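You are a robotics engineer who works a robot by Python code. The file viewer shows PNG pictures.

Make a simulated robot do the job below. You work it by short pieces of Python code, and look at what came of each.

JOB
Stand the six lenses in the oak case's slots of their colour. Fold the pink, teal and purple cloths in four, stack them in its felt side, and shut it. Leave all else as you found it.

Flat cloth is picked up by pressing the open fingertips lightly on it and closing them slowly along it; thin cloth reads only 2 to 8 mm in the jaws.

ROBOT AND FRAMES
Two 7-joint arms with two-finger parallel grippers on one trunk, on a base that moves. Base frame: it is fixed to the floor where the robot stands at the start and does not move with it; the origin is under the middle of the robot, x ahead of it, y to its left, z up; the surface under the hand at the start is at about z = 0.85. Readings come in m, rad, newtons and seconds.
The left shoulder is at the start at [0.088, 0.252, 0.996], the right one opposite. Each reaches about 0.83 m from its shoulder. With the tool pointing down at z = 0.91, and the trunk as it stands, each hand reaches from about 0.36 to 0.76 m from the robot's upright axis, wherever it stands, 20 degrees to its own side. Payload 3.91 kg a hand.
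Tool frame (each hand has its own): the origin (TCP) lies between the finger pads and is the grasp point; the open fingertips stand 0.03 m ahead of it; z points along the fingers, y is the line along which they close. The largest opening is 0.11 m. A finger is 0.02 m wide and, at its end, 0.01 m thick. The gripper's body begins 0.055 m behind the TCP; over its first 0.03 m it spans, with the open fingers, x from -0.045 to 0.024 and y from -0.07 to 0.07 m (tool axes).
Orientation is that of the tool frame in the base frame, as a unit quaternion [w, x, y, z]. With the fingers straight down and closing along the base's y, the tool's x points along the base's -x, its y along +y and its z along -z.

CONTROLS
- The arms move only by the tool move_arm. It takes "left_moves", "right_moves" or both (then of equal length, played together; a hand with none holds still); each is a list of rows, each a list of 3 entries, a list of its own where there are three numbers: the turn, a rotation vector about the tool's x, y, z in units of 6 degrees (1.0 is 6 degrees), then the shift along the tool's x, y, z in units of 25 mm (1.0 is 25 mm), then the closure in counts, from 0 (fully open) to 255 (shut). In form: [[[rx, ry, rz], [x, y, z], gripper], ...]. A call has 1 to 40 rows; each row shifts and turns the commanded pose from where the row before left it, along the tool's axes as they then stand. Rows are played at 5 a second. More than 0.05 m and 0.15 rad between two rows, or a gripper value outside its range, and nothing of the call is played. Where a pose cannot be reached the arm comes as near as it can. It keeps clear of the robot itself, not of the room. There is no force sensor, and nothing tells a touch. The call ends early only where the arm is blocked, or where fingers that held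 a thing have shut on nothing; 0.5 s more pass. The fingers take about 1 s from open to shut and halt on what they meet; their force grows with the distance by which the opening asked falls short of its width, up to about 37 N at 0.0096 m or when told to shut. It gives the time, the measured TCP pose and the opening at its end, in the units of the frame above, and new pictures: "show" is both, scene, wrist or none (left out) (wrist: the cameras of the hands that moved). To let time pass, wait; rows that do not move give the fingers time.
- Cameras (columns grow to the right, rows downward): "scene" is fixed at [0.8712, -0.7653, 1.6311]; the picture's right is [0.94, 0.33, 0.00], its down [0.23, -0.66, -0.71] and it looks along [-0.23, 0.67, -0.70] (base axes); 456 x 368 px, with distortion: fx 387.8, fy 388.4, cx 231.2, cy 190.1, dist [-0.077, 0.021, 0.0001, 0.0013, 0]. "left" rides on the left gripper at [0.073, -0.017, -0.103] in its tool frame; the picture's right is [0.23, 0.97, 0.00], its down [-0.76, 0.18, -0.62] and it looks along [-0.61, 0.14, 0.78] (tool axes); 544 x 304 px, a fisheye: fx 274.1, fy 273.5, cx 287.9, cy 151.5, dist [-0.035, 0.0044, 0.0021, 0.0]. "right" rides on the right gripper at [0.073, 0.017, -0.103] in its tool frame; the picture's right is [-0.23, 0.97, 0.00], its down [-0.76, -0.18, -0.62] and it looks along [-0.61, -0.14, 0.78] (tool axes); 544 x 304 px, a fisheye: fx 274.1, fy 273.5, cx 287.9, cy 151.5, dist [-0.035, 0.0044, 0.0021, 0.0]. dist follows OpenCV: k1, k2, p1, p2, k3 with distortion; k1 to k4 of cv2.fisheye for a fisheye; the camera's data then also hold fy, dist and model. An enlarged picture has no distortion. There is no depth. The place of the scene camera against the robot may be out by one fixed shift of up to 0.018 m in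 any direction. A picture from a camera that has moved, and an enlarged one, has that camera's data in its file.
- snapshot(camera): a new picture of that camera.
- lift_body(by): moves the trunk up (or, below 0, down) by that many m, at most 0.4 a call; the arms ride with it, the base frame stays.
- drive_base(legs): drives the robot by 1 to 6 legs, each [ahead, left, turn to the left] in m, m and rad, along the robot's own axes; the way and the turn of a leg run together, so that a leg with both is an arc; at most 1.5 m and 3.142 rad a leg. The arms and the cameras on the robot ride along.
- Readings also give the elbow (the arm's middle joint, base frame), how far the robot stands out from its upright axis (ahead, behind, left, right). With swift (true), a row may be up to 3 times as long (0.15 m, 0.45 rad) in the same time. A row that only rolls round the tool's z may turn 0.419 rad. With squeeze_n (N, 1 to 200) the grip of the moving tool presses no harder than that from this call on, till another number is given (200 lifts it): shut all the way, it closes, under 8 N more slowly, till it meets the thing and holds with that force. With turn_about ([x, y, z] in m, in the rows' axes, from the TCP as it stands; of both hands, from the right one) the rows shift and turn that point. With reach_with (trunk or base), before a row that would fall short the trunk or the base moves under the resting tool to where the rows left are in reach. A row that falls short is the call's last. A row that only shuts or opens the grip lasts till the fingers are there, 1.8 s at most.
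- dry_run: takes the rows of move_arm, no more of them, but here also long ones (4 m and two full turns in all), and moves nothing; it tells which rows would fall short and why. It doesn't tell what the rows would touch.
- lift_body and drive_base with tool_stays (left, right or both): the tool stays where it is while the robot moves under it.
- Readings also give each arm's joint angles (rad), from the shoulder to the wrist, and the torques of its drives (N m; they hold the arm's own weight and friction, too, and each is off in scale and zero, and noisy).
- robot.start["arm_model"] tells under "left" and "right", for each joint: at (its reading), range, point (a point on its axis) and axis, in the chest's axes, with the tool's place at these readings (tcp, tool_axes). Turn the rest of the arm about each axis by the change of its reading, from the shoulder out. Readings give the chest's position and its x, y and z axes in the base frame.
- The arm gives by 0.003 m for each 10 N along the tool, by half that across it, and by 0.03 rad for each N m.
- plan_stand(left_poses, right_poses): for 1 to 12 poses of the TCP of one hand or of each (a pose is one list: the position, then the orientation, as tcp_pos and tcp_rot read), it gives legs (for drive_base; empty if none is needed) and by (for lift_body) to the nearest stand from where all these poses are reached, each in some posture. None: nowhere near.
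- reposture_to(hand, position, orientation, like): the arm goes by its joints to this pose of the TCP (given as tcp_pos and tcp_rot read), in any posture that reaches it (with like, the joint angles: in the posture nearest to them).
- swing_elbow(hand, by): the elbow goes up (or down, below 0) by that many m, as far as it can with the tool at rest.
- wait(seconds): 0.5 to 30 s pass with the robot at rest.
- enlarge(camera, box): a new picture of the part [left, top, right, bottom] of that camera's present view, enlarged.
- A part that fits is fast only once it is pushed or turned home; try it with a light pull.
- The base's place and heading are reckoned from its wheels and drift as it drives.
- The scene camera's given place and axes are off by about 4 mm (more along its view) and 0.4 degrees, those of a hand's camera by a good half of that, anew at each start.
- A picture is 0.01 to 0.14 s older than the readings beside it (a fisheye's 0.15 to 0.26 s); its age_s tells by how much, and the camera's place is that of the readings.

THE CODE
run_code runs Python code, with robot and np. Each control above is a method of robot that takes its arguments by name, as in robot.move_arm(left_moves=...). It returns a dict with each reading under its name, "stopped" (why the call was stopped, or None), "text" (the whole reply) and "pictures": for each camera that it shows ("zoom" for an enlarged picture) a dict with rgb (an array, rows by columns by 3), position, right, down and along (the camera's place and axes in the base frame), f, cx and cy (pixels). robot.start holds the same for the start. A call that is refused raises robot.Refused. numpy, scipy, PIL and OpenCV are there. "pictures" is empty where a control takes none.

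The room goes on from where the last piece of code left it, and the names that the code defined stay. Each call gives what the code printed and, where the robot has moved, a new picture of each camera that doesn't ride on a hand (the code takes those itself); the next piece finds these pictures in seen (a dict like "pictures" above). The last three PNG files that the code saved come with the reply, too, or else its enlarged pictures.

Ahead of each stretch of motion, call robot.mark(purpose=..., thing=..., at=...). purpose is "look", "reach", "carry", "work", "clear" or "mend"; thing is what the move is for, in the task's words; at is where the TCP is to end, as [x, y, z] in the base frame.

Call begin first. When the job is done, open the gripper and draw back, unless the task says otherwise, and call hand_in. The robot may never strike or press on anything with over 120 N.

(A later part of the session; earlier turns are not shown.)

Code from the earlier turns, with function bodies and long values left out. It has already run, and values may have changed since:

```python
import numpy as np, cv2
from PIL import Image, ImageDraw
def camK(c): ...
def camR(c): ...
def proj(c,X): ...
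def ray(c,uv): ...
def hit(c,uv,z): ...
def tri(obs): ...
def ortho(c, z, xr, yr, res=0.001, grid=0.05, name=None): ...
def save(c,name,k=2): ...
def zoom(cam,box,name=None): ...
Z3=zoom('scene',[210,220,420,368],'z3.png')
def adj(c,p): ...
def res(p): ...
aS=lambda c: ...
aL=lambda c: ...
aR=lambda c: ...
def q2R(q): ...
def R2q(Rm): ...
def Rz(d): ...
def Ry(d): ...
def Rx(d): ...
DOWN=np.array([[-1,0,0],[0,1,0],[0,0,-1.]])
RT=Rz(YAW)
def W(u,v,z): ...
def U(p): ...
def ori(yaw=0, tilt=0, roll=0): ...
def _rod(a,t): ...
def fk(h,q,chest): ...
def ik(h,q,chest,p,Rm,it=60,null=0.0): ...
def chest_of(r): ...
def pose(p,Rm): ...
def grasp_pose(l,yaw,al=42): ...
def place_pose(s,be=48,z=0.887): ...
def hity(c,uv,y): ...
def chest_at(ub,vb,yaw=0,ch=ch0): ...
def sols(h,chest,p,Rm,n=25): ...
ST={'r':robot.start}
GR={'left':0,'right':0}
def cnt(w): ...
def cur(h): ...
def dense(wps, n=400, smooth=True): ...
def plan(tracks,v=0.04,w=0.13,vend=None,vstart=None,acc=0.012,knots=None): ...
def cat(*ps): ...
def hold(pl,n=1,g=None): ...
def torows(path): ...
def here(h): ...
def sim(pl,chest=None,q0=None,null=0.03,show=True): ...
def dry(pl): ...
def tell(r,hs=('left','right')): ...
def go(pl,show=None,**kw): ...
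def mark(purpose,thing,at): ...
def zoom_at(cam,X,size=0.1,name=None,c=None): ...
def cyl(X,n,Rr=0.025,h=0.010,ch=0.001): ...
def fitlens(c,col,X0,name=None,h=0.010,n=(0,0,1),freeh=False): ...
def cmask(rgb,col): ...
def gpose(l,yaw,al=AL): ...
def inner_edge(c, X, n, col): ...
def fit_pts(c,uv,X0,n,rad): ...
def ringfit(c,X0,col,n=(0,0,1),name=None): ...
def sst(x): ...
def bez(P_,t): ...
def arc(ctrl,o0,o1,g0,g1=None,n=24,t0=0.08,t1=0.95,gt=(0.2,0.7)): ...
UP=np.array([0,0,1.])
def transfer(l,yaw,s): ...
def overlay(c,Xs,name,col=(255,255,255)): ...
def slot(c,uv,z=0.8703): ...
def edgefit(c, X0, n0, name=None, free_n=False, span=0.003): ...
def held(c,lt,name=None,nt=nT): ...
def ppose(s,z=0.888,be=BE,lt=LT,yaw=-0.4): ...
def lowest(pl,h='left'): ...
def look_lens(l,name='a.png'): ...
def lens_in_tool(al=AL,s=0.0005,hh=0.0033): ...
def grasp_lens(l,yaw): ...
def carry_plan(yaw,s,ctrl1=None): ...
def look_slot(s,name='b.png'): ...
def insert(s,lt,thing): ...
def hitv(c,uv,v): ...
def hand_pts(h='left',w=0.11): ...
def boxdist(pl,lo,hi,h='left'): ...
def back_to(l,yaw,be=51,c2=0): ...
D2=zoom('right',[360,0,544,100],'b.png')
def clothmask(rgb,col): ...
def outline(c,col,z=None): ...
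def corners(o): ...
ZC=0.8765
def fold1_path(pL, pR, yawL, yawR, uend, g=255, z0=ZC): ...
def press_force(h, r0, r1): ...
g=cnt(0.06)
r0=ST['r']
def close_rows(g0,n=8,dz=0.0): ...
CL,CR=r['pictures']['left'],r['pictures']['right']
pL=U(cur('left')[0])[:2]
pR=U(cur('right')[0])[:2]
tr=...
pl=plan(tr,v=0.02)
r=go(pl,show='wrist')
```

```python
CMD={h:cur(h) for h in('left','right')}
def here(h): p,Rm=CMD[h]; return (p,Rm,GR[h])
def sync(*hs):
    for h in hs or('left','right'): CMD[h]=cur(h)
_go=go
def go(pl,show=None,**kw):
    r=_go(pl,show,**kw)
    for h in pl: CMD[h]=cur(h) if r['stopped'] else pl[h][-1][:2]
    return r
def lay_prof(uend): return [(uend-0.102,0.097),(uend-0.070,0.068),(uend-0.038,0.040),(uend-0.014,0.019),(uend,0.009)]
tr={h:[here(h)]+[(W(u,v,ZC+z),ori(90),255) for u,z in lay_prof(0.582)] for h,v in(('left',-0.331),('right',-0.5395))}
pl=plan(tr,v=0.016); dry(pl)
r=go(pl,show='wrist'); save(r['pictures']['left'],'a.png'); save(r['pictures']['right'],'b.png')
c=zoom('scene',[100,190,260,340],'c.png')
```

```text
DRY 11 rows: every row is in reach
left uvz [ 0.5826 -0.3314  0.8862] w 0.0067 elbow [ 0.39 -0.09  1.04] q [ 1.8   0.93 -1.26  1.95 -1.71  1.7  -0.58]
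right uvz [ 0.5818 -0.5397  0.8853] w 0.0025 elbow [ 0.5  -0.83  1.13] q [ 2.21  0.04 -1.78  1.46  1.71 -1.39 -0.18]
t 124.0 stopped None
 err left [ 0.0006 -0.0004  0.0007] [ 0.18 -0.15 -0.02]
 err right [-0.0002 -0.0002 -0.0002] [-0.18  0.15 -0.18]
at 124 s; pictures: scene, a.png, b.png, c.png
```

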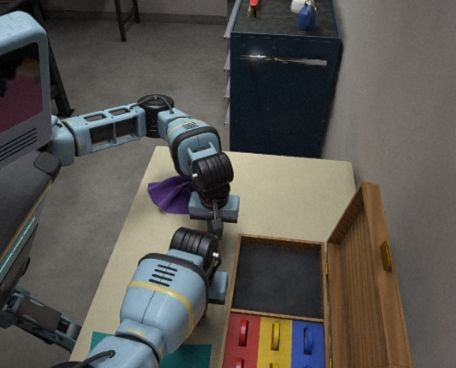

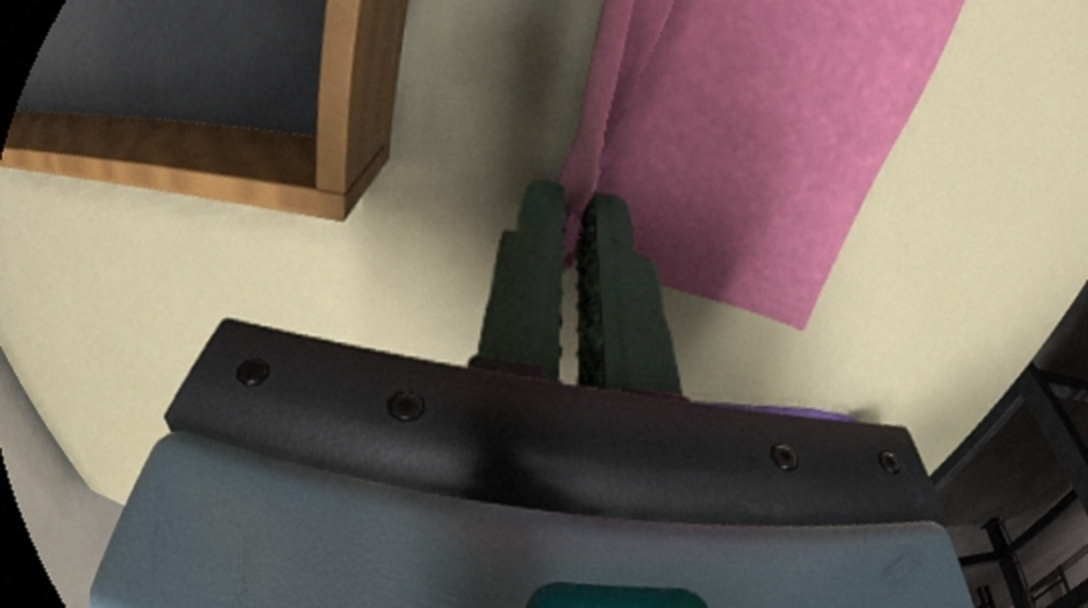

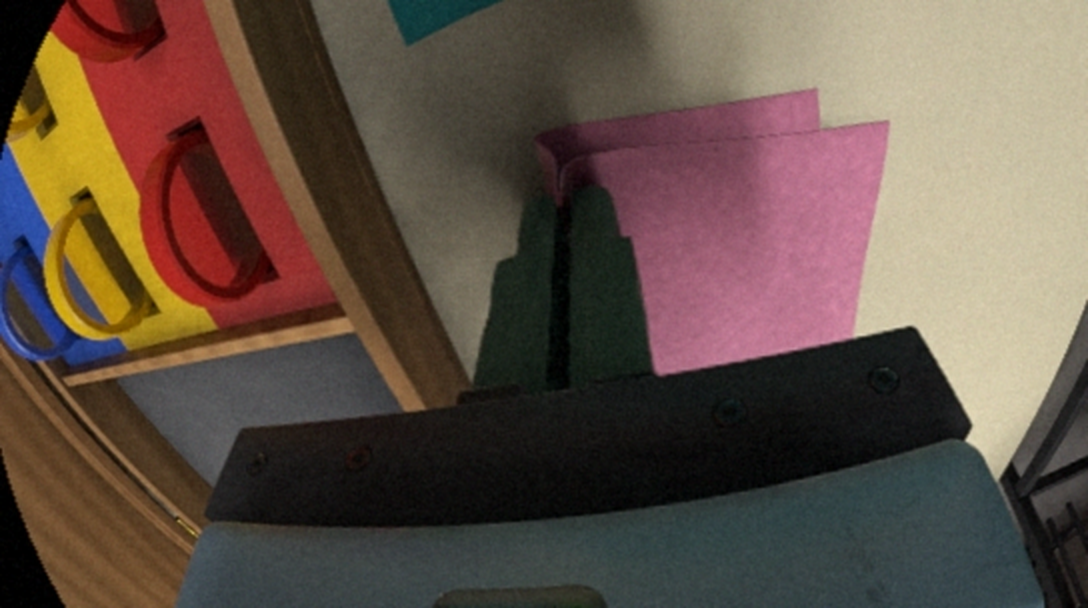

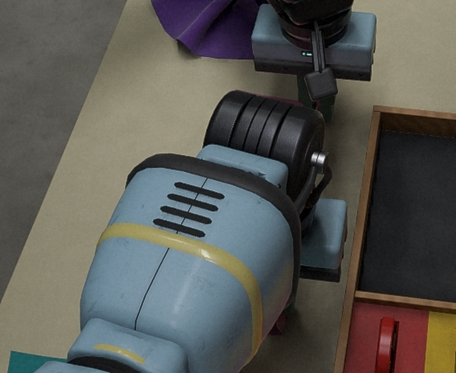

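```python
CR=r['pictures']['right']; print(U(hit(CR,[(890/2,121/2)],0.85)),U(hit(CR,[(817/2,89/2)],0.847)))
mark('clear','pink cloth',W(0.595,-0.435,ZC+0.06))
g=cnt(0.028)
pl=hold({h:[here(h)] for h in('left','right')},1,g)
tr={h:[(CMD[h][0],CMD[h][1],g),(CMD[h][0]+W(0.012,0,0.006),CMD[h][1],g),(CMD[h][0]+W(0.016,0,0.06),CMD[h][1],g)] for h in('left','right')}
pl=cat(pl,plan(tr,v=0.018))
r=go(pl,show='wrist'); save(r['pictures']['left'],'a.png'); save(r['pictures']['right'],'b.png')
```

```text
[[ 0.4835 -0.5509  0.85  ]] [[ 0.5066 -0.5622  0.847 ]]
left uvz [ 0.5986 -0.3313  0.9459] w 0.0276 elbow [ 0.4  -0.1   1.06] q [ 1.92  0.89 -1.21  1.88 -1.62  1.81 -0.6 ]
right uvz [ 0.5989 -0.5401  0.9453] w 0.0276 elbow [ 0.49 -0.83  1.16] q [ 2.3   0.04 -1.71  1.39  1.8  -1.48 -0.25]
t 125.9 stopped None
 err left [ 0.0006 -0.0003  0.0004] [ 0.19 -0.31 -0.02]
 err right [ 0.0009 -0.0006 -0.0002] [ 0.22  0.27 -0.27]
at 126 s; pictures: scene, a.png, b.png
```

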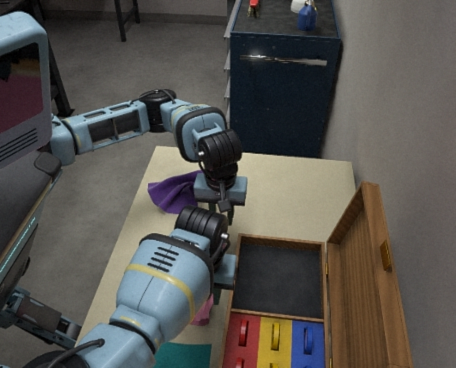

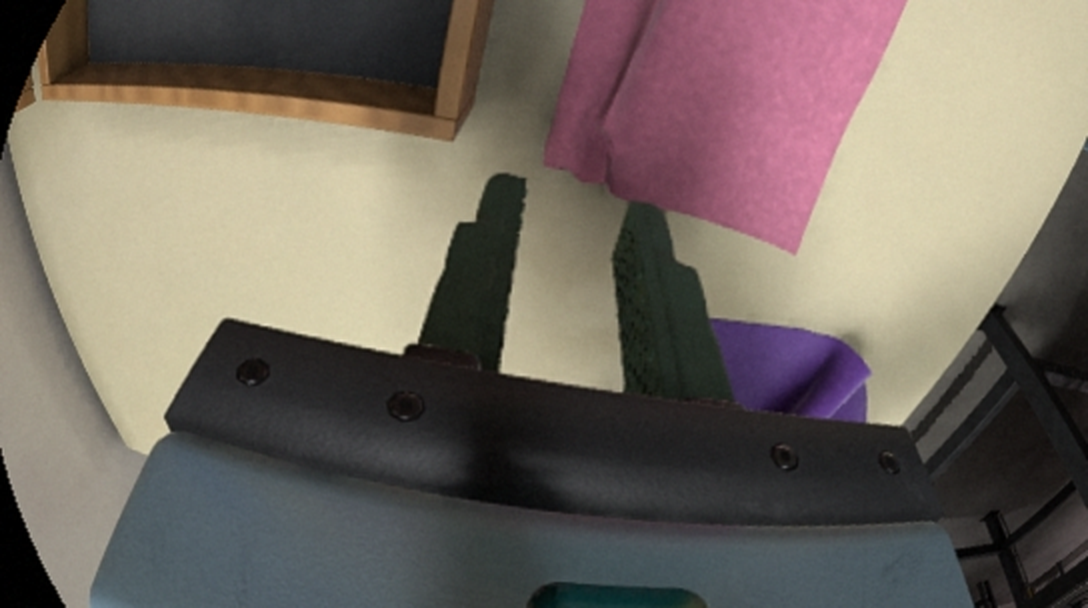

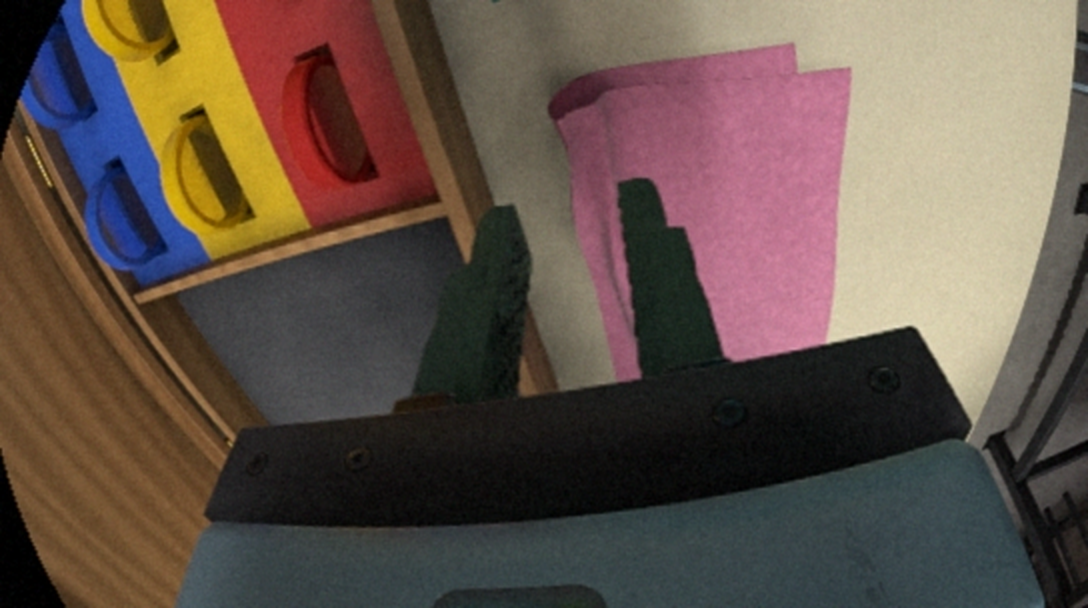

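```python
CL,CR=r['pictures']['left'],r['pictures']['right']
a=zoom('left',[260,0,460,140],'a.png'); b=zoom('right',[260,10,440,190],'b.png')
def orthoU(c,z,ur,vr,res=0.0005,grid=0.02):
    us=np.arange(ur[1],ur[0],-res); vs=np.arange(vr[1],vr[0],-res); UU,VV=np.meshgrid(us,vs,indexing='ij')
    uv=proj(c,np.stack([UU.ravel(),VV.ravel(),np.full(UU.size,z)],1)@RT.T)
    o=cv2.remap(c['rgb'],uv[:,0].reshape(UU.shape).astype('f4'),uv[:,1].reshape(UU.shape).astype('f4'),cv2.INTER_CUBIC)
    im=Image.fromarray(o); dr=ImageDraw.Draw(im,'RGBA')
    for x in np.arange(np.ceil(ur[0]/grid)*grid,ur[1],grid):
        q=(ur[1]-x)/res; dr.line([(0,q),(im.width,q)],fill=(255,255,255,45)); dr.text((2,q),f'{x:.2f}',fill=(255,255,0,255))
    for y in np.arange(np.ceil(vr[0]/grid)*grid,vr[1],grid):
        q=(vr[1]-y)/res; dr.line([(q,0),(q,im.height)],fill=(255,255,255,45)); dr.text((q,2),f'{y:.2f}',fill=(255,255,0,255))
    return im
def stack(ims,name,horiz=False):
    a=np.concatenate([np.array(i) for i in ims],1 if horiz else 0); Image.fromarray(a).save(name)
stack([orthoU(c,0.85,(0.45,0.66),(-0.6,-0.27)) for c in(CL,CR)],'c.png')
```

```text
at 126 s; pictures: a.png, b.png, c.png
```

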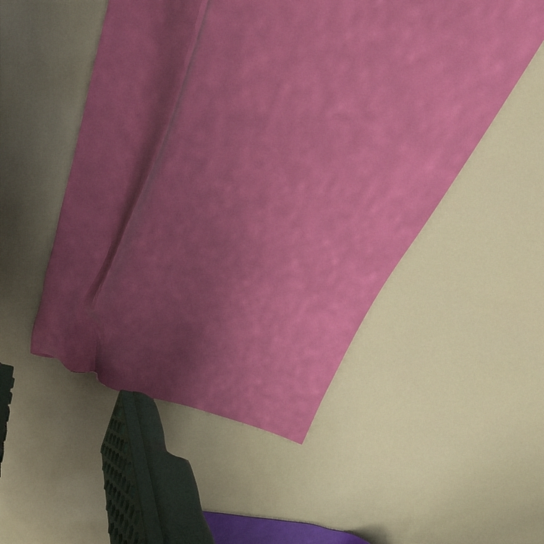

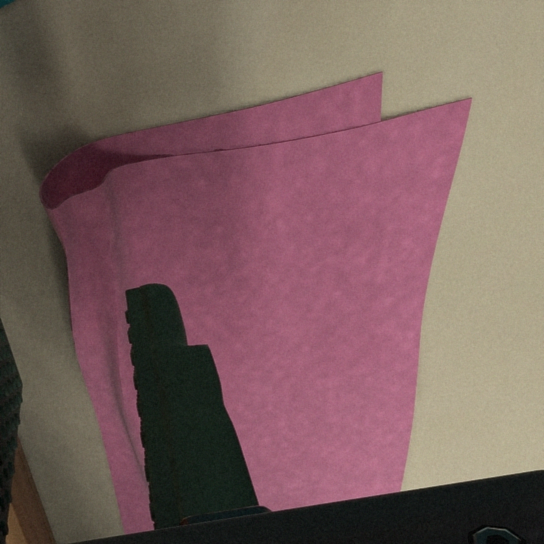

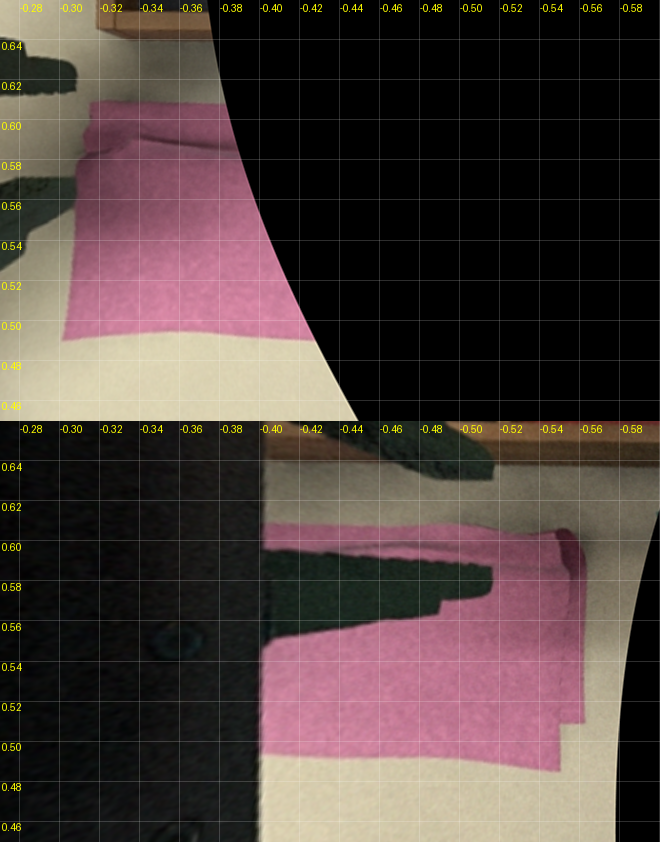

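```python
CORN=np.array([0.01,0,0.03])
def pair(c,psi,phi,half,tl=15,tr_=15):
    Rp=RT@Rz(psi)@Ry(-phi); out={}
    for h,sg,t in(('left',1,tl),('right',-1,tr_)):
        Rm=Rp@Rz(-90*sg)@Ry(-t)@DOWN; out[h]=(W(*c)+Rp@np.array([0,sg*half,0])-Rm@CORN,Rm)
    return out
def pairtrack(keys,g,half,first=True,**kw):
    tr={h:[here(h)] if first else [] for h in('left','right')}
    for c,psi,phi in keys:
        P_=pair(c,psi,phi,half,**kw)
        for h in tr: tr[h].append((*P_[h],g))
    return tr
def solid(h,w):
    sg=-1 if h=='left' else 1; S_=[]
    for y in np.linspace(-0.06,0.06,7):
        for z in(-0.067,-0.09): S_+=[(0.012,y,z,0.013),(-0.012,y,z,0.013)]
    for y in(-.02,0,.02):
        for z in(-0.067,-0.09): S_.append((-0.033,y,z,0.013))
    for y in(-w/2-.007,w/2+.007):
        for z in np.arange(-0.05,0.025,0.012): S_.append((0,y,z,0.011))
    S_+=[(0.078,sg*0.017,-0.11,0.02),(0.05,sg*0.012,-0.125,0.012),(0,0,-0.125,0.04),(0,0,-0.16,0.045),(0,0.02,-0.19,0.05),(0,-0.02,-0.19,0.05)]
    return np.array(S_)
def handgap(pl):
    out=[]
    for a,b in zip(pl['left'],pl['right']):
        A_,B_=solid('left',0.11*(1-a[2]/255)),solid('right',0.11*(1-b[2]/255))
        d=np.linalg.norm((a[0]+A_[:,:3]@a[1].T)[:,None]-(b[0]+B_[:,:3]@b[1].T)[None],axis=2)-A_[:,3:]-B_[:,3][None]; out.append(d.min())
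    return np.array(out)
def lidgap(pl):
    # lid as a slab from its rim plane back, hinge at (0.847,0.8815), 100 degrees open
    e1=np.array([np.sin(np.radians(10)),0,np.cos(np.radians(10))]); e2=np.array([e1[2],0,-e1[0]]); out=[]
    for i in range(len(next(iter(pl.values())))):
        m=1
        for h in pl:
            p,Rm,g=pl[h][i]; A_=solid(h,0.11*(1-g/255)); Q=U(p+A_[:,:3]@Rm.T)-[0.848,0,0.8815]
            q=np.stack([Q@e1,Q@e2,Q[:,1]],1); d=np.linalg.norm(np.maximum(0,np.maximum(np.array([0,0,-0.708])-q,q-np.array([0.225,0.04,-0.331]))),axis=1)-A_[:,3]; m=min(m,d.min())
        out.append(m)
    return np.array(out)
def casegap(pl):
    bx=[([0.639,-0.708,0.84],[0.647,-0.331,0.8815]),([0.838,-0.708,0.84],[0.846,-0.331,0.8815]),([0.639,-0.339,0.84],[0.846,-0.331,0.8815]),([0.639,-0.708,0.84],[0.846,-0.533,0.8815]),([0.67,-0.686,0.84],[0.815,-0.552,0.902])]
    out=[]
    for i in range(len(next(iter(pl.values())))):
        m=1
        for h in pl:
            p,Rm,g=pl[h][i]; A_=solid(h,0.11*(1-g/255)); Q=U(p+A_[:,:3]@Rm.T)
            for lo,hi in bx: m=min(m,(np.linalg.norm(np.maximum(0,np.maximum(np.array(lo)-Q,Q-np.array(hi))),axis=1)-A_[:,3]).min())
        out.append(m)
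    return np.array(out)
def check(pl,**kw):
    q=sim(pl,**kw)
    print('gaps: hands',handgap(pl).min().round(3) if len(pl)==2 else None,'lid',lidgap(pl).min().round(3),'case',casegap(pl).min().round(3)); return q
g=cnt(0.06); cP=(0.558,-0.434)
H0=pair((*cP,0.847+0.035),-90,0,0.04)
def blend(h,p1,o0,o1,ctrl,g1,n=24,t0=0,t1=0.95):
    w=arc([CMD[h][0]]+ctrl+[p1],o0,o1,GR[h],g1,n=n,t0=t0,t1=t1); w[0]=here(h); return w
tr={'left':blend('left',H0['left'][0],(90,0,0),(180,15,0),[CMD['left'][0]+W(0.02,0,0.01),H0['left'][0]+W(0.02,0.02,0.03)],g),
    'right':blend('right',H0['right'][0],(90,0,0),(0,15,0),[CMD['right'][0]+W(-0.09,0,0.01),H0['right'][0]+W(-0.03,-0.03,0.03)],g)}
print(np.allclose(tr['left'][-1][1],H0['left'][1]),np.allclose(tr['right'][-1][1],H0['right'][1]))
plA=plan(tr,w=0.145); qA=check(plA); dry(plA); print(handgap(plA).round(3))
def carry_keys(c,vc=-0.436,zf=0.853):
    return [((c[0],c[1],0.90),-90,0),((c[0]+0.005,c[1]+0.1*(vc-c[1]),0.965),-82,0),((0.60,c[1]+0.5*(vc-c[1]),1.0),-55,3),((0.68,vc,1.008),-22,14),((0.76,vc,1.003),-3,27),((0.812,vc,zf+0.122),0,33)]
def lay_keys(vc=-0.436,zf=0.853,ue=0.708):
    return [((ue+0.098,vc,zf+0.096),0,33),((ue+0.068,vc,zf+0.067),0,31),((ue+0.036,vc,zf+0.038),0,28),((ue+0.012,vc,zf+0.017),0,25),((ue,vc,zf+0.009),0,24)]
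t2=pairtrack([((*cP,0.847),-90,0)]+carry_keys(cP)+lay_keys(),255,0.04,first=False); plB=plan(t2,v=0.025); check(plB,q0=qA); print(lidgap(plB).round(3),casegap(plB).round(3))
```

```text
True True
left n 14 maxerr 0.0 min elbow z 1.069 min margin 0.2 q [ 2.08  0.6  -1.54  1.64 -1.35  1.72  1.07]
right n 14 maxerr 0.0 min elbow z 1.142 min margin 0.16 q [ 2.26 -0.24 -1.71  1.49  1.48 -1.45  1.74]
gaps: hands 0.021 lid 0.141 case 0.028
DRY 14 rows: every row is in reach
[0.067 0.068 0.073 0.083 0.08  0.066 0.056 0.048 0.041 0.037 0.038 0.041 0.035 0.03  0.021]
left n 27 maxerr 0.0 min elbow z 1.054 min margin 0.26 q [ 1.91  0.84 -1.43  1.78 -1.88  1.14  2.5 ]
right n 27 maxerr 0.0 min elbow z 1.071 min margin 0.15 q [ 2.02 -0.04 -1.59  1.23  1.18 -1.16 -0.29]
gaps: hands 0.021 lid 0.043 case 0.03
[0.14  0.143 0.147 0.151 0.155 0.159 0.161 0.163 0.163 0.163 0.166 0.165 0.155 0.145 0.135 0.125 0.115 0.104 0.084 0.061 0.043 0.044 0.056 0.071
 0.087 0.102 0.118 0.124] [0.03  0.033 0.039 0.05  0.066 0.085 0.098 0.107 0.114 0.118 0.12  0.121 0.123 0.124 0.125 0.129 0.13  0.127 0.123 0.116 0.094 0.075 0.067 0.065
 0.058 0.044 0.035 0.03 ]
at 126 s; pictures: scene
```

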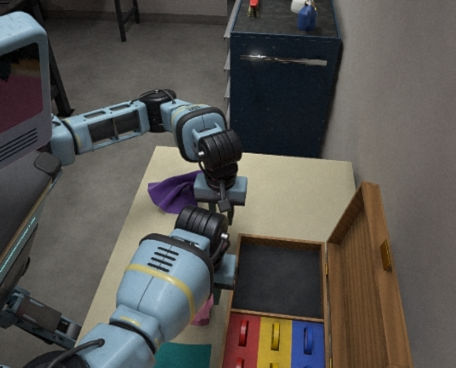

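```python
TL=18; PK=dict(tl=TL,tr_=TL)
H0=pair((*cP,0.847+0.03),-90,0,0.04,**PK)
tr={'left':blend('left',H0['left'][0],(90,0,0),(180,TL,0),[CMD['left'][0]+W(0.02,0,0.01),H0['left'][0]+W(0.02,0.02,0.03)],g),
    'right':blend('right',H0['right'][0],(90,0,0),(0,TL,0),[CMD['right'][0]+W(-0.09,0,0.01),H0['right'][0]+W(-0.03,-0.03,0.03)],g)}
plA=plan(tr,w=0.145); qA=check(plA); d=dry(plA)
if 'every row' in d['text']:
    mark('reach','pink cloth',W(*cP,ZC)); r=go(plA,show='wrist'); CL,CR=r['pictures']['left'],r['pictures']['right']; save(CL,'a.png'); save(CR,'b.png')
    stack([orthoU(c,0.849,(0.45,0.66),(-0.6,-0.27)) for c in(CL,CR)],'c.png')
```

```text
left n 14 maxerr 0.0 min elbow z 1.069 min margin 0.2 q [ 2.08  0.58 -1.57  1.58 -1.31  1.73  1.04]
right n 14 maxerr 0.0 min elbow z 1.139 min margin 0.15 q [ 2.25 -0.25 -1.72  1.53  1.42 -1.45  1.78]
gaps: hands 0.032 lid 0.134 case 0.025
DRY 14 rows: every row is in reach
left uvz [ 0.5982 -0.434   0.909 ] w 0.0596 elbow [ 0.47 -0.19  1.09] q [ 2.09  0.57 -1.57  1.58 -1.32  1.74  1.04]
right uvz [ 0.5187 -0.4344  0.9093] w 0.0587 elbow [ 0.48 -0.74  1.12] q [ 2.2  -0.24 -1.67  1.53  1.36 -1.51  1.78]
t 129.7 stopped None
 err left [ 0.0004 -0.      0.0004] [ 0.31 -0.05  0.16]
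 err right [ 0.0005 -0.0004  0.0007] [ 0.12 -0.14 -0.25]
at 130 s; pictures: scene, a.png, b.png, c.png
```

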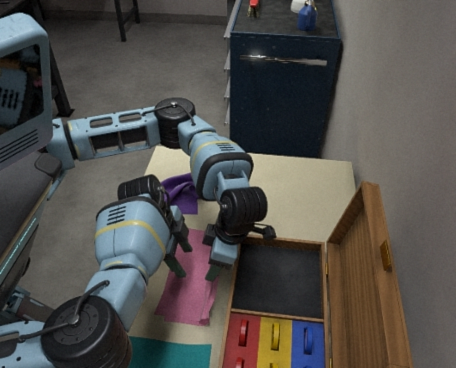

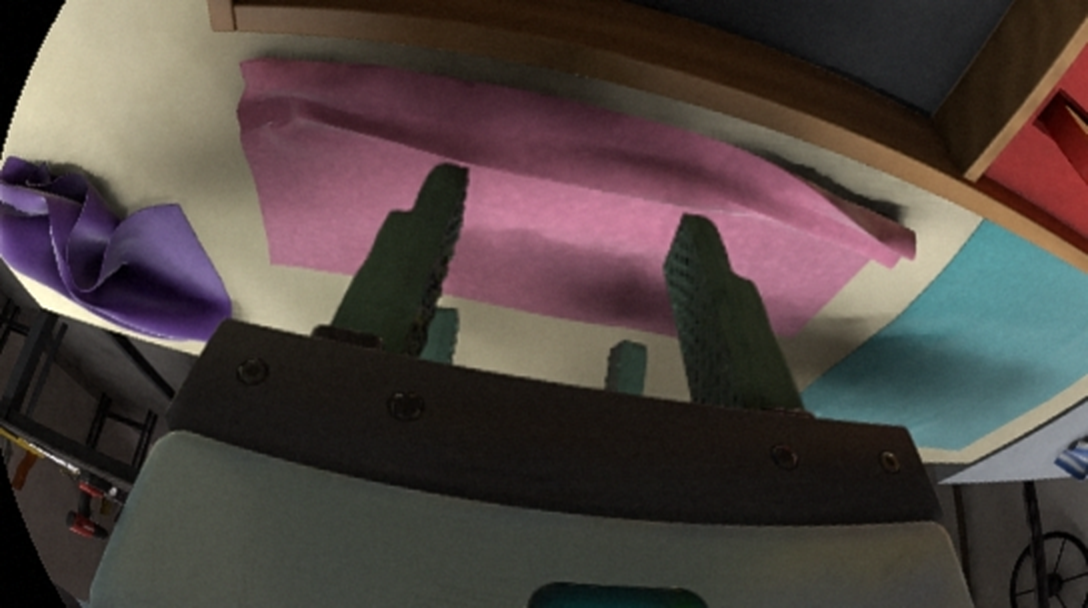

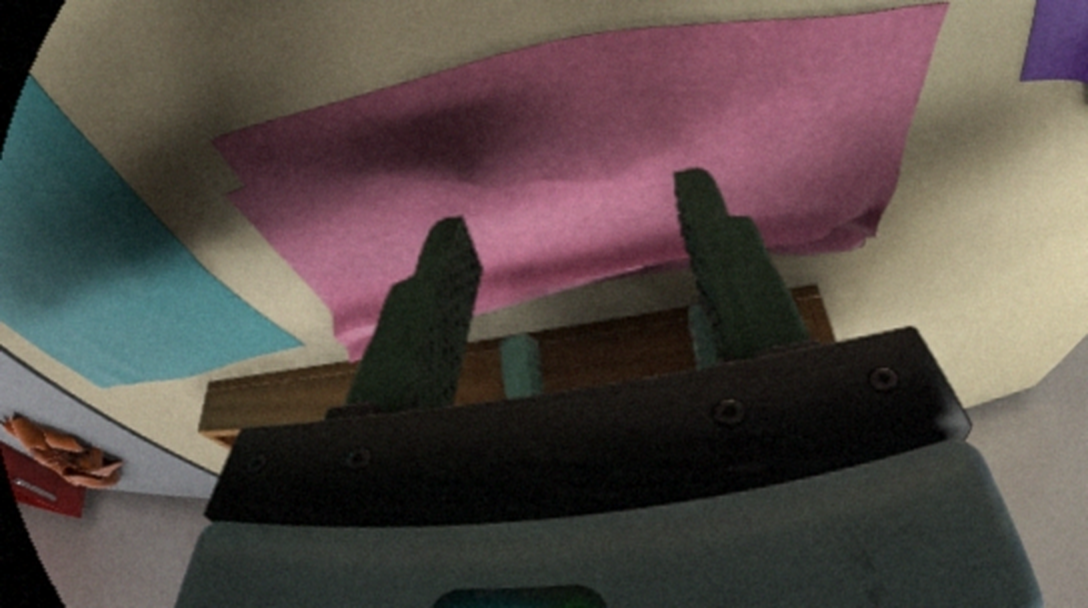

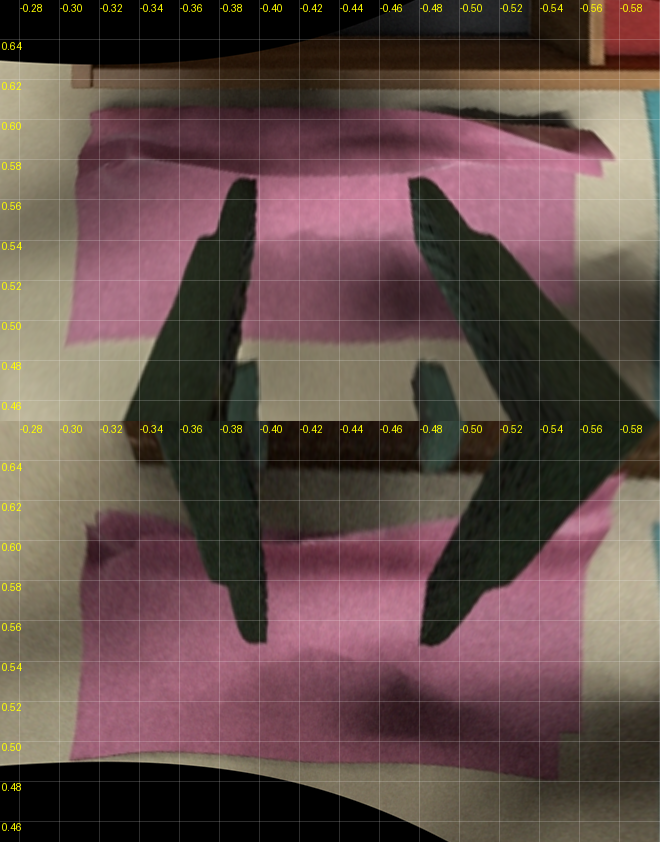

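```python
def pinch_path(tgt,g0,n=11,sink=0.001):
    # tgt: hand -> (p,R) pressed pose
    tr={h:[here(h),(tgt[h][0]+UP*0.012,tgt[h][1],g0),(tgt[h][0]+UP*sink,tgt[h][1],g0)] for h in tgt}
    pl=hold(plan(tr,v=[0.016,0.007],vend=0.003),1)
    for h in tgt:
        pl[h]+=[(tgt[h][0]+UP*sink*(1-(i+1)/n),tgt[h][1],int(round(g0+(255-g0)*(i+1)/n))) for i in range(n)]
    return hold(pl,1)
cP=(0.557,-0.434); HALF=0.039
T_=pair((*cP,0.8475),-90,0,HALF,**PK); T_['right']=(T_['right'][0]-UP*0.001,T_['right'][1])
r0=ST['r']; mark('work','pink cloth',W(*cP,ZC))
r=go(pinch_path(T_,g),show='wrist',squeeze_n=20)
for h in T_: print(h,press_force(h,r0,r))
save(r['pictures']['right'],'a.png'); a=zoom('right',[220,30,340,140],'b.png'); a=zoom('left',[225,40,345,150],'c.png')
```

```text
left uvz [ 0.5961 -0.4345  0.8803] w 0.0028 elbow [ 0.47 -0.19  1.08] q [ 2.04  0.57 -1.58  1.59 -1.36  1.69  1.04]
right uvz [ 0.5193 -0.4343  0.8793] w 0.003 elbow [ 0.48 -0.74  1.1 ] q [ 2.14 -0.24 -1.71  1.52  1.31 -1.48  1.79]
t 150.2 stopped None
 err left [ 0.0004 -0.0005  0.0012] [ 0.31 -0.28  0.05]
 err right [ 0.001  -0.0003  0.0012] [ 0.21 -0.01 -0.11]
left [ 0.8 -1.8  1.4]
right [ 1.7 -0.2  1.9]
at 150 s; pictures: scene, a.png, b.png, c.png
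```

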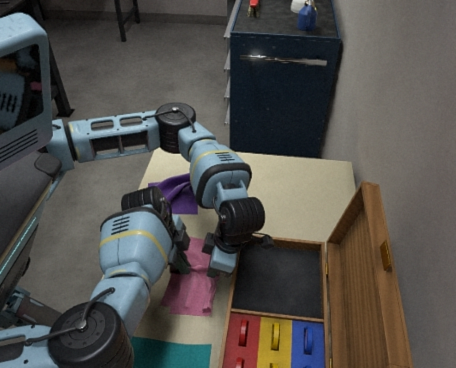

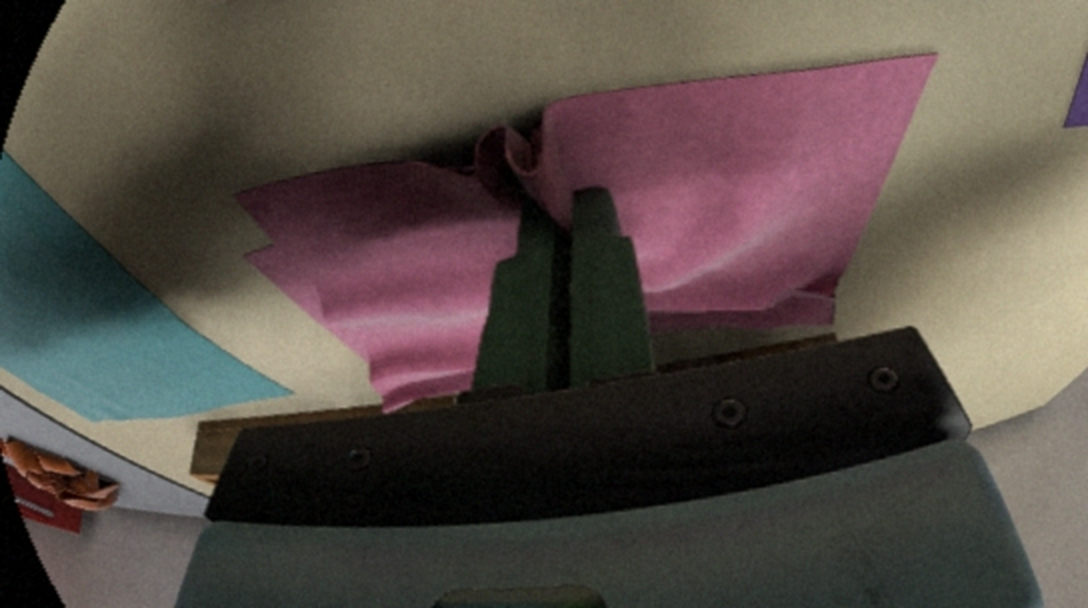

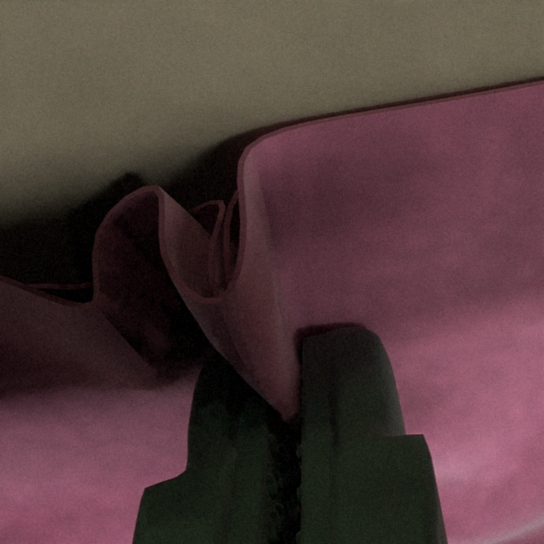

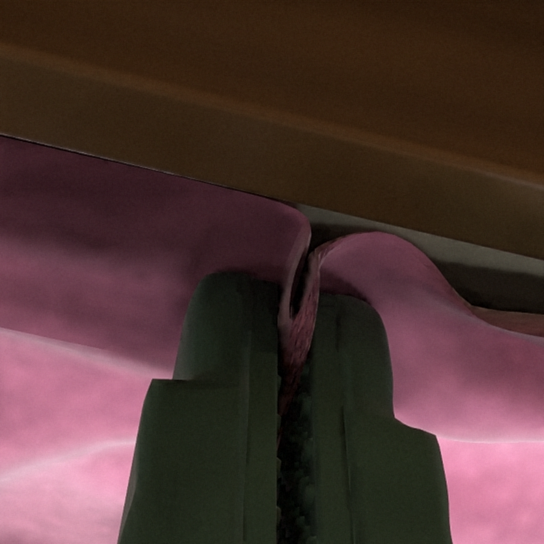

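```python
keys=carry_keys(cP)
mark('carry','pink cloth',W(0.708,-0.436,0.89))
pl=plan(pairtrack(keys[:3],255,HALF,**PK),v=0.022,w=0.11); check(pl); d=dry(pl)
if 'every row' in d['text']:
    r=go(pl,show='wrist'); save(r['pictures']['left'],'a.png'); save(r['pictures']['right'],'b.png'); c=zoom('scene',[130,180,270,320],'c.png')
```

```text
left n 11 maxerr 0.0 min elbow z 1.085 min margin 0.25 q [ 2.34  0.66 -1.59  1.47 -1.07  1.7   1.49]
right n 11 maxerr 0.0 min elbow z 1.112 min margin 0.16 q [ 2.34 -0.1  -1.47  1.47  1.52 -1.53  0.95]
gaps: hands 0.029 lid 0.135 case 0.029
DRY 11 rows: every row is in reach
left uvz [ 0.6315 -0.4124  1.0321] w 0.0028 elbow [ 0.45 -0.17  1.16] q [ 2.31  0.65 -1.54  1.47 -1.1   1.72  1.5 ]
right uvz [ 0.5683 -0.4561  1.0324] w 0.0028 elbow [ 0.49 -0.79  1.17] q [ 2.3  -0.09 -1.44  1.47  1.48 -1.56  0.95]
t 152.8 stopped None
 err left [ 0.0007 -0.001   0.0005] [ 0.16 -0.02 -0.08]
 err right [ 0.001  -0.0002  0.0008] [ 0.39  0.19 -0.33]
at 154 s; pictures: scene, a.png, b.png, c.png
```

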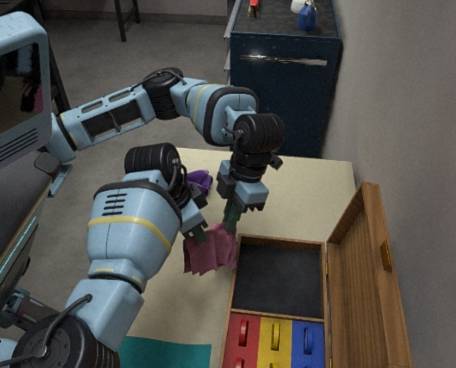

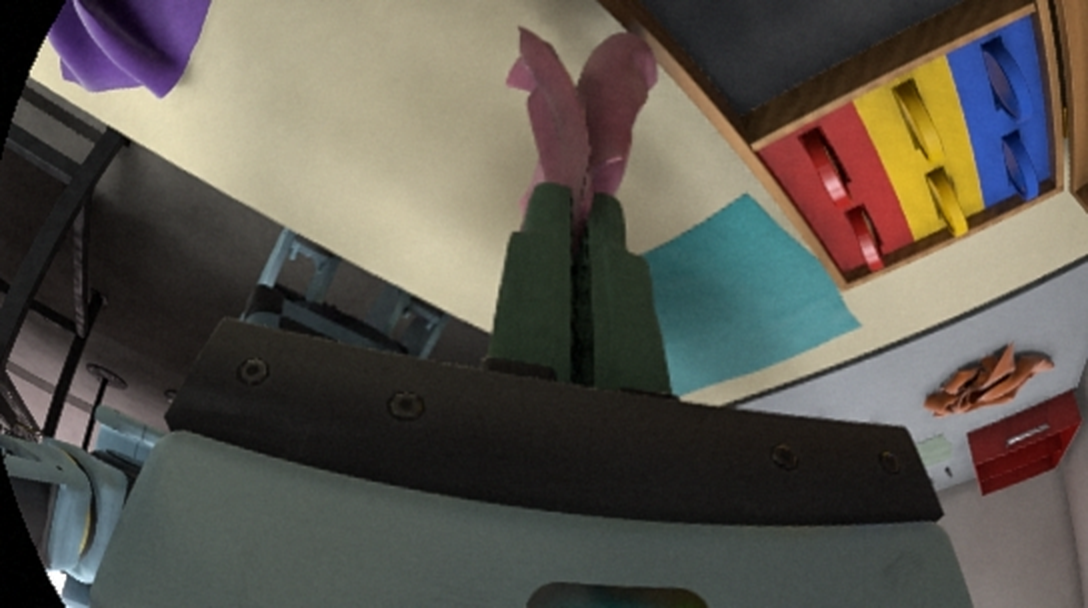

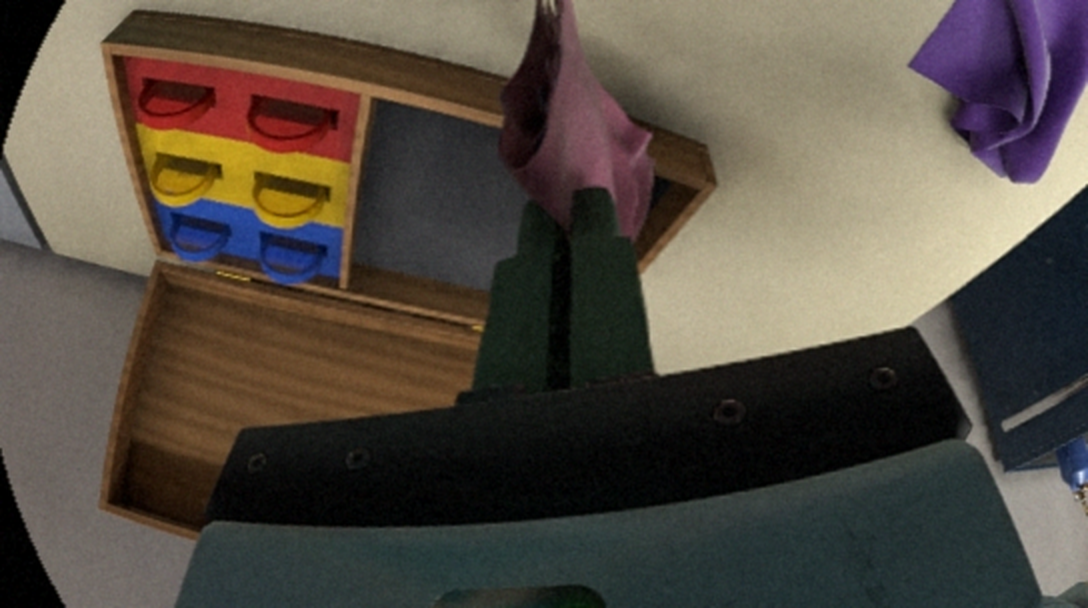

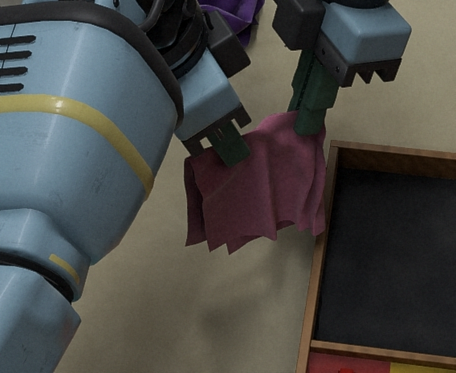

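```python
VC=-0.432
keys=carry_keys(cP,vc=VC)[3:]+lay_keys(vc=VC)
pl=plan(pairtrack(keys,255,0.0405,**PK),v=[0.025,0.025,0.018,0.012,0.014,0.014,0.012,0.01],w=0.11); check(pl); d=dry(pl)
if 'every row' in d['text']:
    r=go(pl,show='wrist'); save(r['pictures']['left'],'a.png'); save(r['pictures']['right'],'b.png'); c=zoom('scene',[210,210,350,340],'c.png')
```

```text
left n 26 maxerr 0.0 min elbow z 1.051 min margin 0.3 q [ 1.89  0.87 -1.41  1.78 -1.83  1.1   2.44]
right n 26 maxerr 0.0 min elbow z 1.054 min margin 0.21 q [ 1.96 -0.01 -1.51  1.25  1.13 -1.16 -0.33]
gaps: hands 0.03 lid 0.042 case 0.03
DRY 26 rows: every row is in reach
left uvz [ 0.696  -0.3928  0.892 ] w 0.0028 elbow [ 0.41 -0.11  1.1 ] q [ 2.13  0.86 -1.73  1.77 -1.73  0.93  2.48]
right uvz [ 0.6956 -0.472   0.8906] w 0.0028 elbow [ 0.5  -0.81  1.08] q [ 2.04 -0.02 -1.62  1.25  1.23 -1.08 -0.29]
t 159.5 stopped None
 err left [ 0.0009 -0.0011  0.0011] [ 0.23 -0.26 -0.31]
 err right [ 0.0005  0.0003 -0.0003] [ 0.16  0.17 -0.04]
at 159 s; pictures: scene, a.png, b.png, c.png
```

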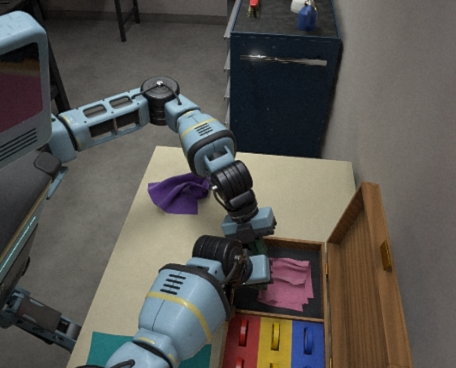

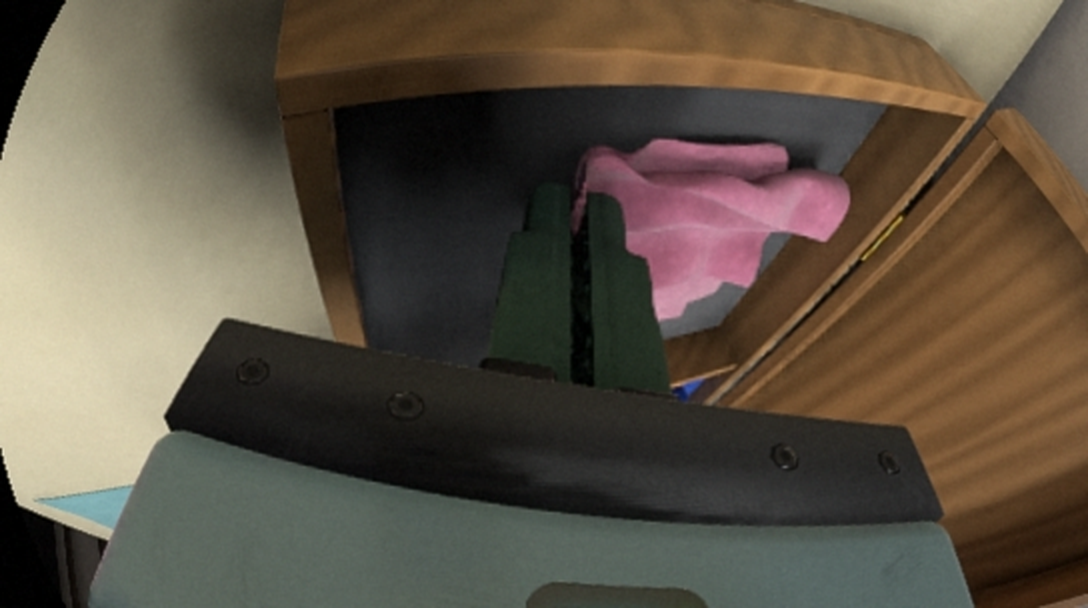

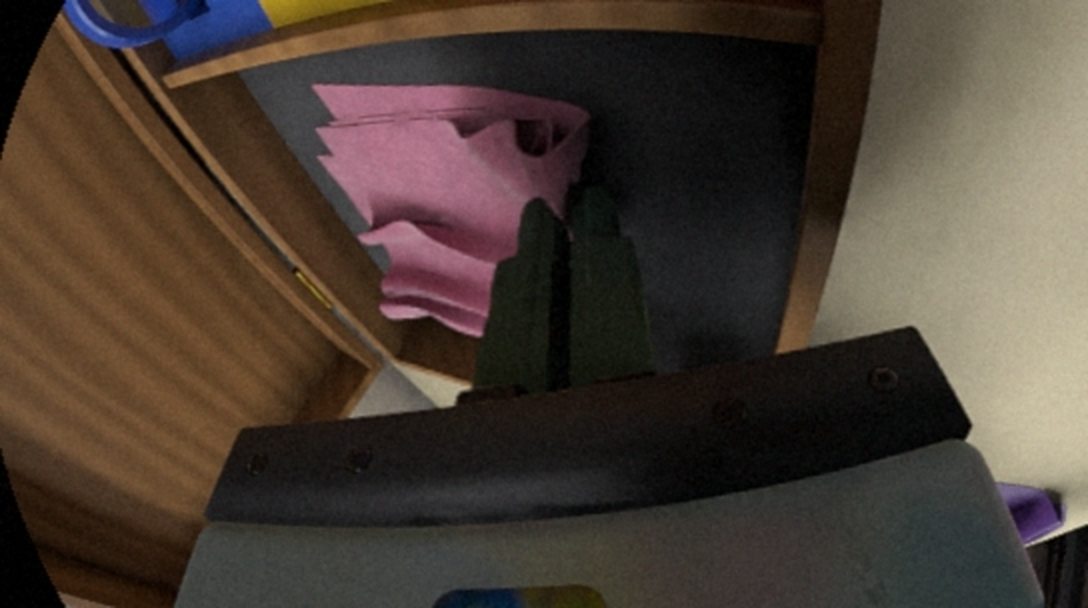

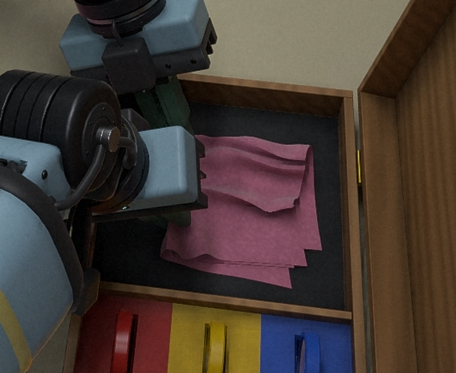

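```python
def release_path(d1,d2,w=0.024):
    g=cnt(w); hs=('left','right')
    pl=hold({h:[here(h)] for h in hs},1,g)
    tr={h:[(CMD[h][0],CMD[h][1],g),(CMD[h][0]+W(*d1),CMD[h][1],g),(CMD[h][0]+W(*d2),CMD[h][1],g)] for h in hs}
    return cat(pl,plan(tr,v=0.018))
pl=release_path((-0.016,0,0.006),(-0.045,0,0.085)); check(pl)
mark('clear','pink cloth',W(0.65,-0.432,0.975))
r=go(pl,show='wrist'); save(r['pictures']['left'],'a.png'); save(r['pictures']['right'],'b.png'); c=zoom('scene',[220,220,340,330],'c.png')
```

```text
left n 8 maxerr 0.0 min elbow z 1.096 min margin 0.44 q [ 2.2   0.96 -1.56  1.96 -1.66  1.15  2.55]
right n 8 maxerr 0.0 min elbow z 1.076 min margin 0.39 q [ 2.16  0.03 -1.52  1.46  1.27 -1.26 -0.18]
gaps: hands 0.033 lid 0.116 case 0.001
left uvz [ 0.6508 -0.3927  0.976 ] w 0.0246 elbow [ 0.39 -0.09  1.13] q [ 2.28  0.95 -1.66  1.96 -1.64  1.1   2.57]
right uvz [ 0.6514 -0.4736  0.9757] w 0.0237 elbow [ 0.5  -0.83  1.12] q [ 2.18  0.04 -1.54  1.45  1.29 -1.24 -0.17]
t 161.7 stopped None
 err left [ 0.0006 -0.001   0.0001] [ 0.2  -0.11  0.17]
 err right [ 0.0013 -0.0014 -0.0002] [ 0.16  0.17 -0.04]
at 162 s; pictures: scene, a.png, b.png, c.png
```

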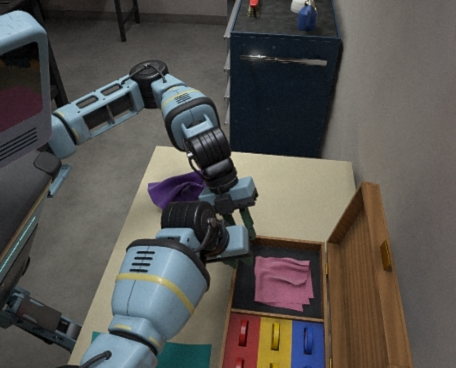

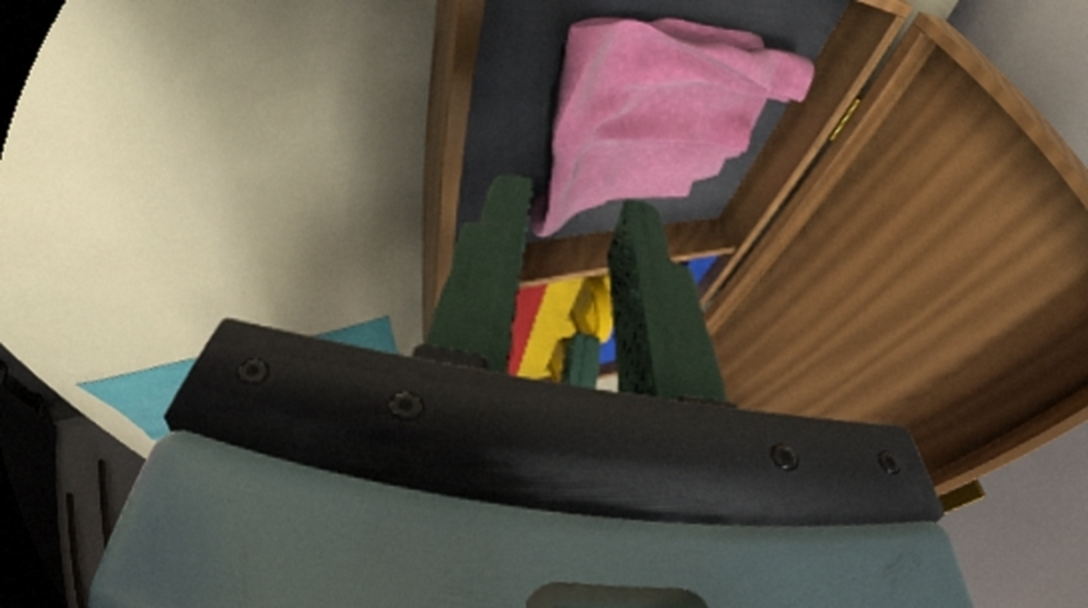

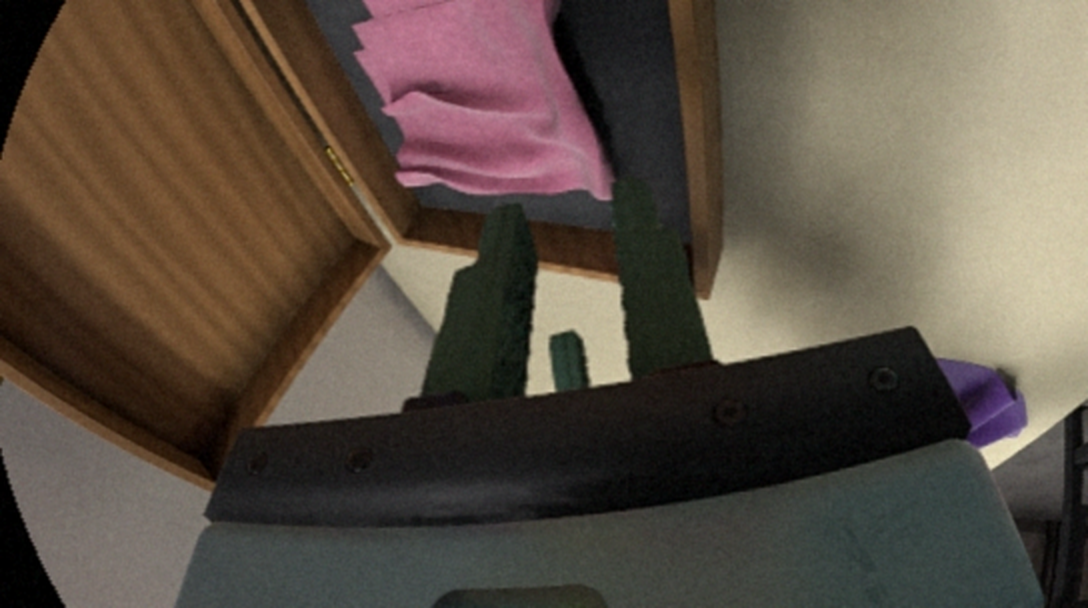

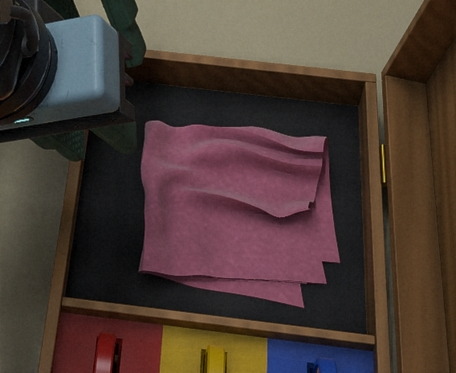

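```python
PK1=c
stack([orthoU(aS(PK1),0.858,(0.62,0.87),(-0.57,-0.31)),orthoU(aS(Z3),0.858,(0.62,0.87),(-0.57,-0.31))],'a.png',True)
print(U(tri([(aS(PK1),(285,216)),(r['pictures']['right'],(400/2,95/2))])[0]))
o=outline(aR(D2),'teal'); 
for u in(0.47,0.5,0.53):
    k=o[np.abs(o[:,0]-u)<0.003]; print(u,k[:,1].max().round(4),k[:,1].min().round(4))
```

```text
[ 0.7891 -0.4484  0.8706]
0.47 -0.6099 -0.8582
0.5 -0.6099 -0.8599
0.53 -0.6109 -0.8603
at 162 s; pictures: a.png
```

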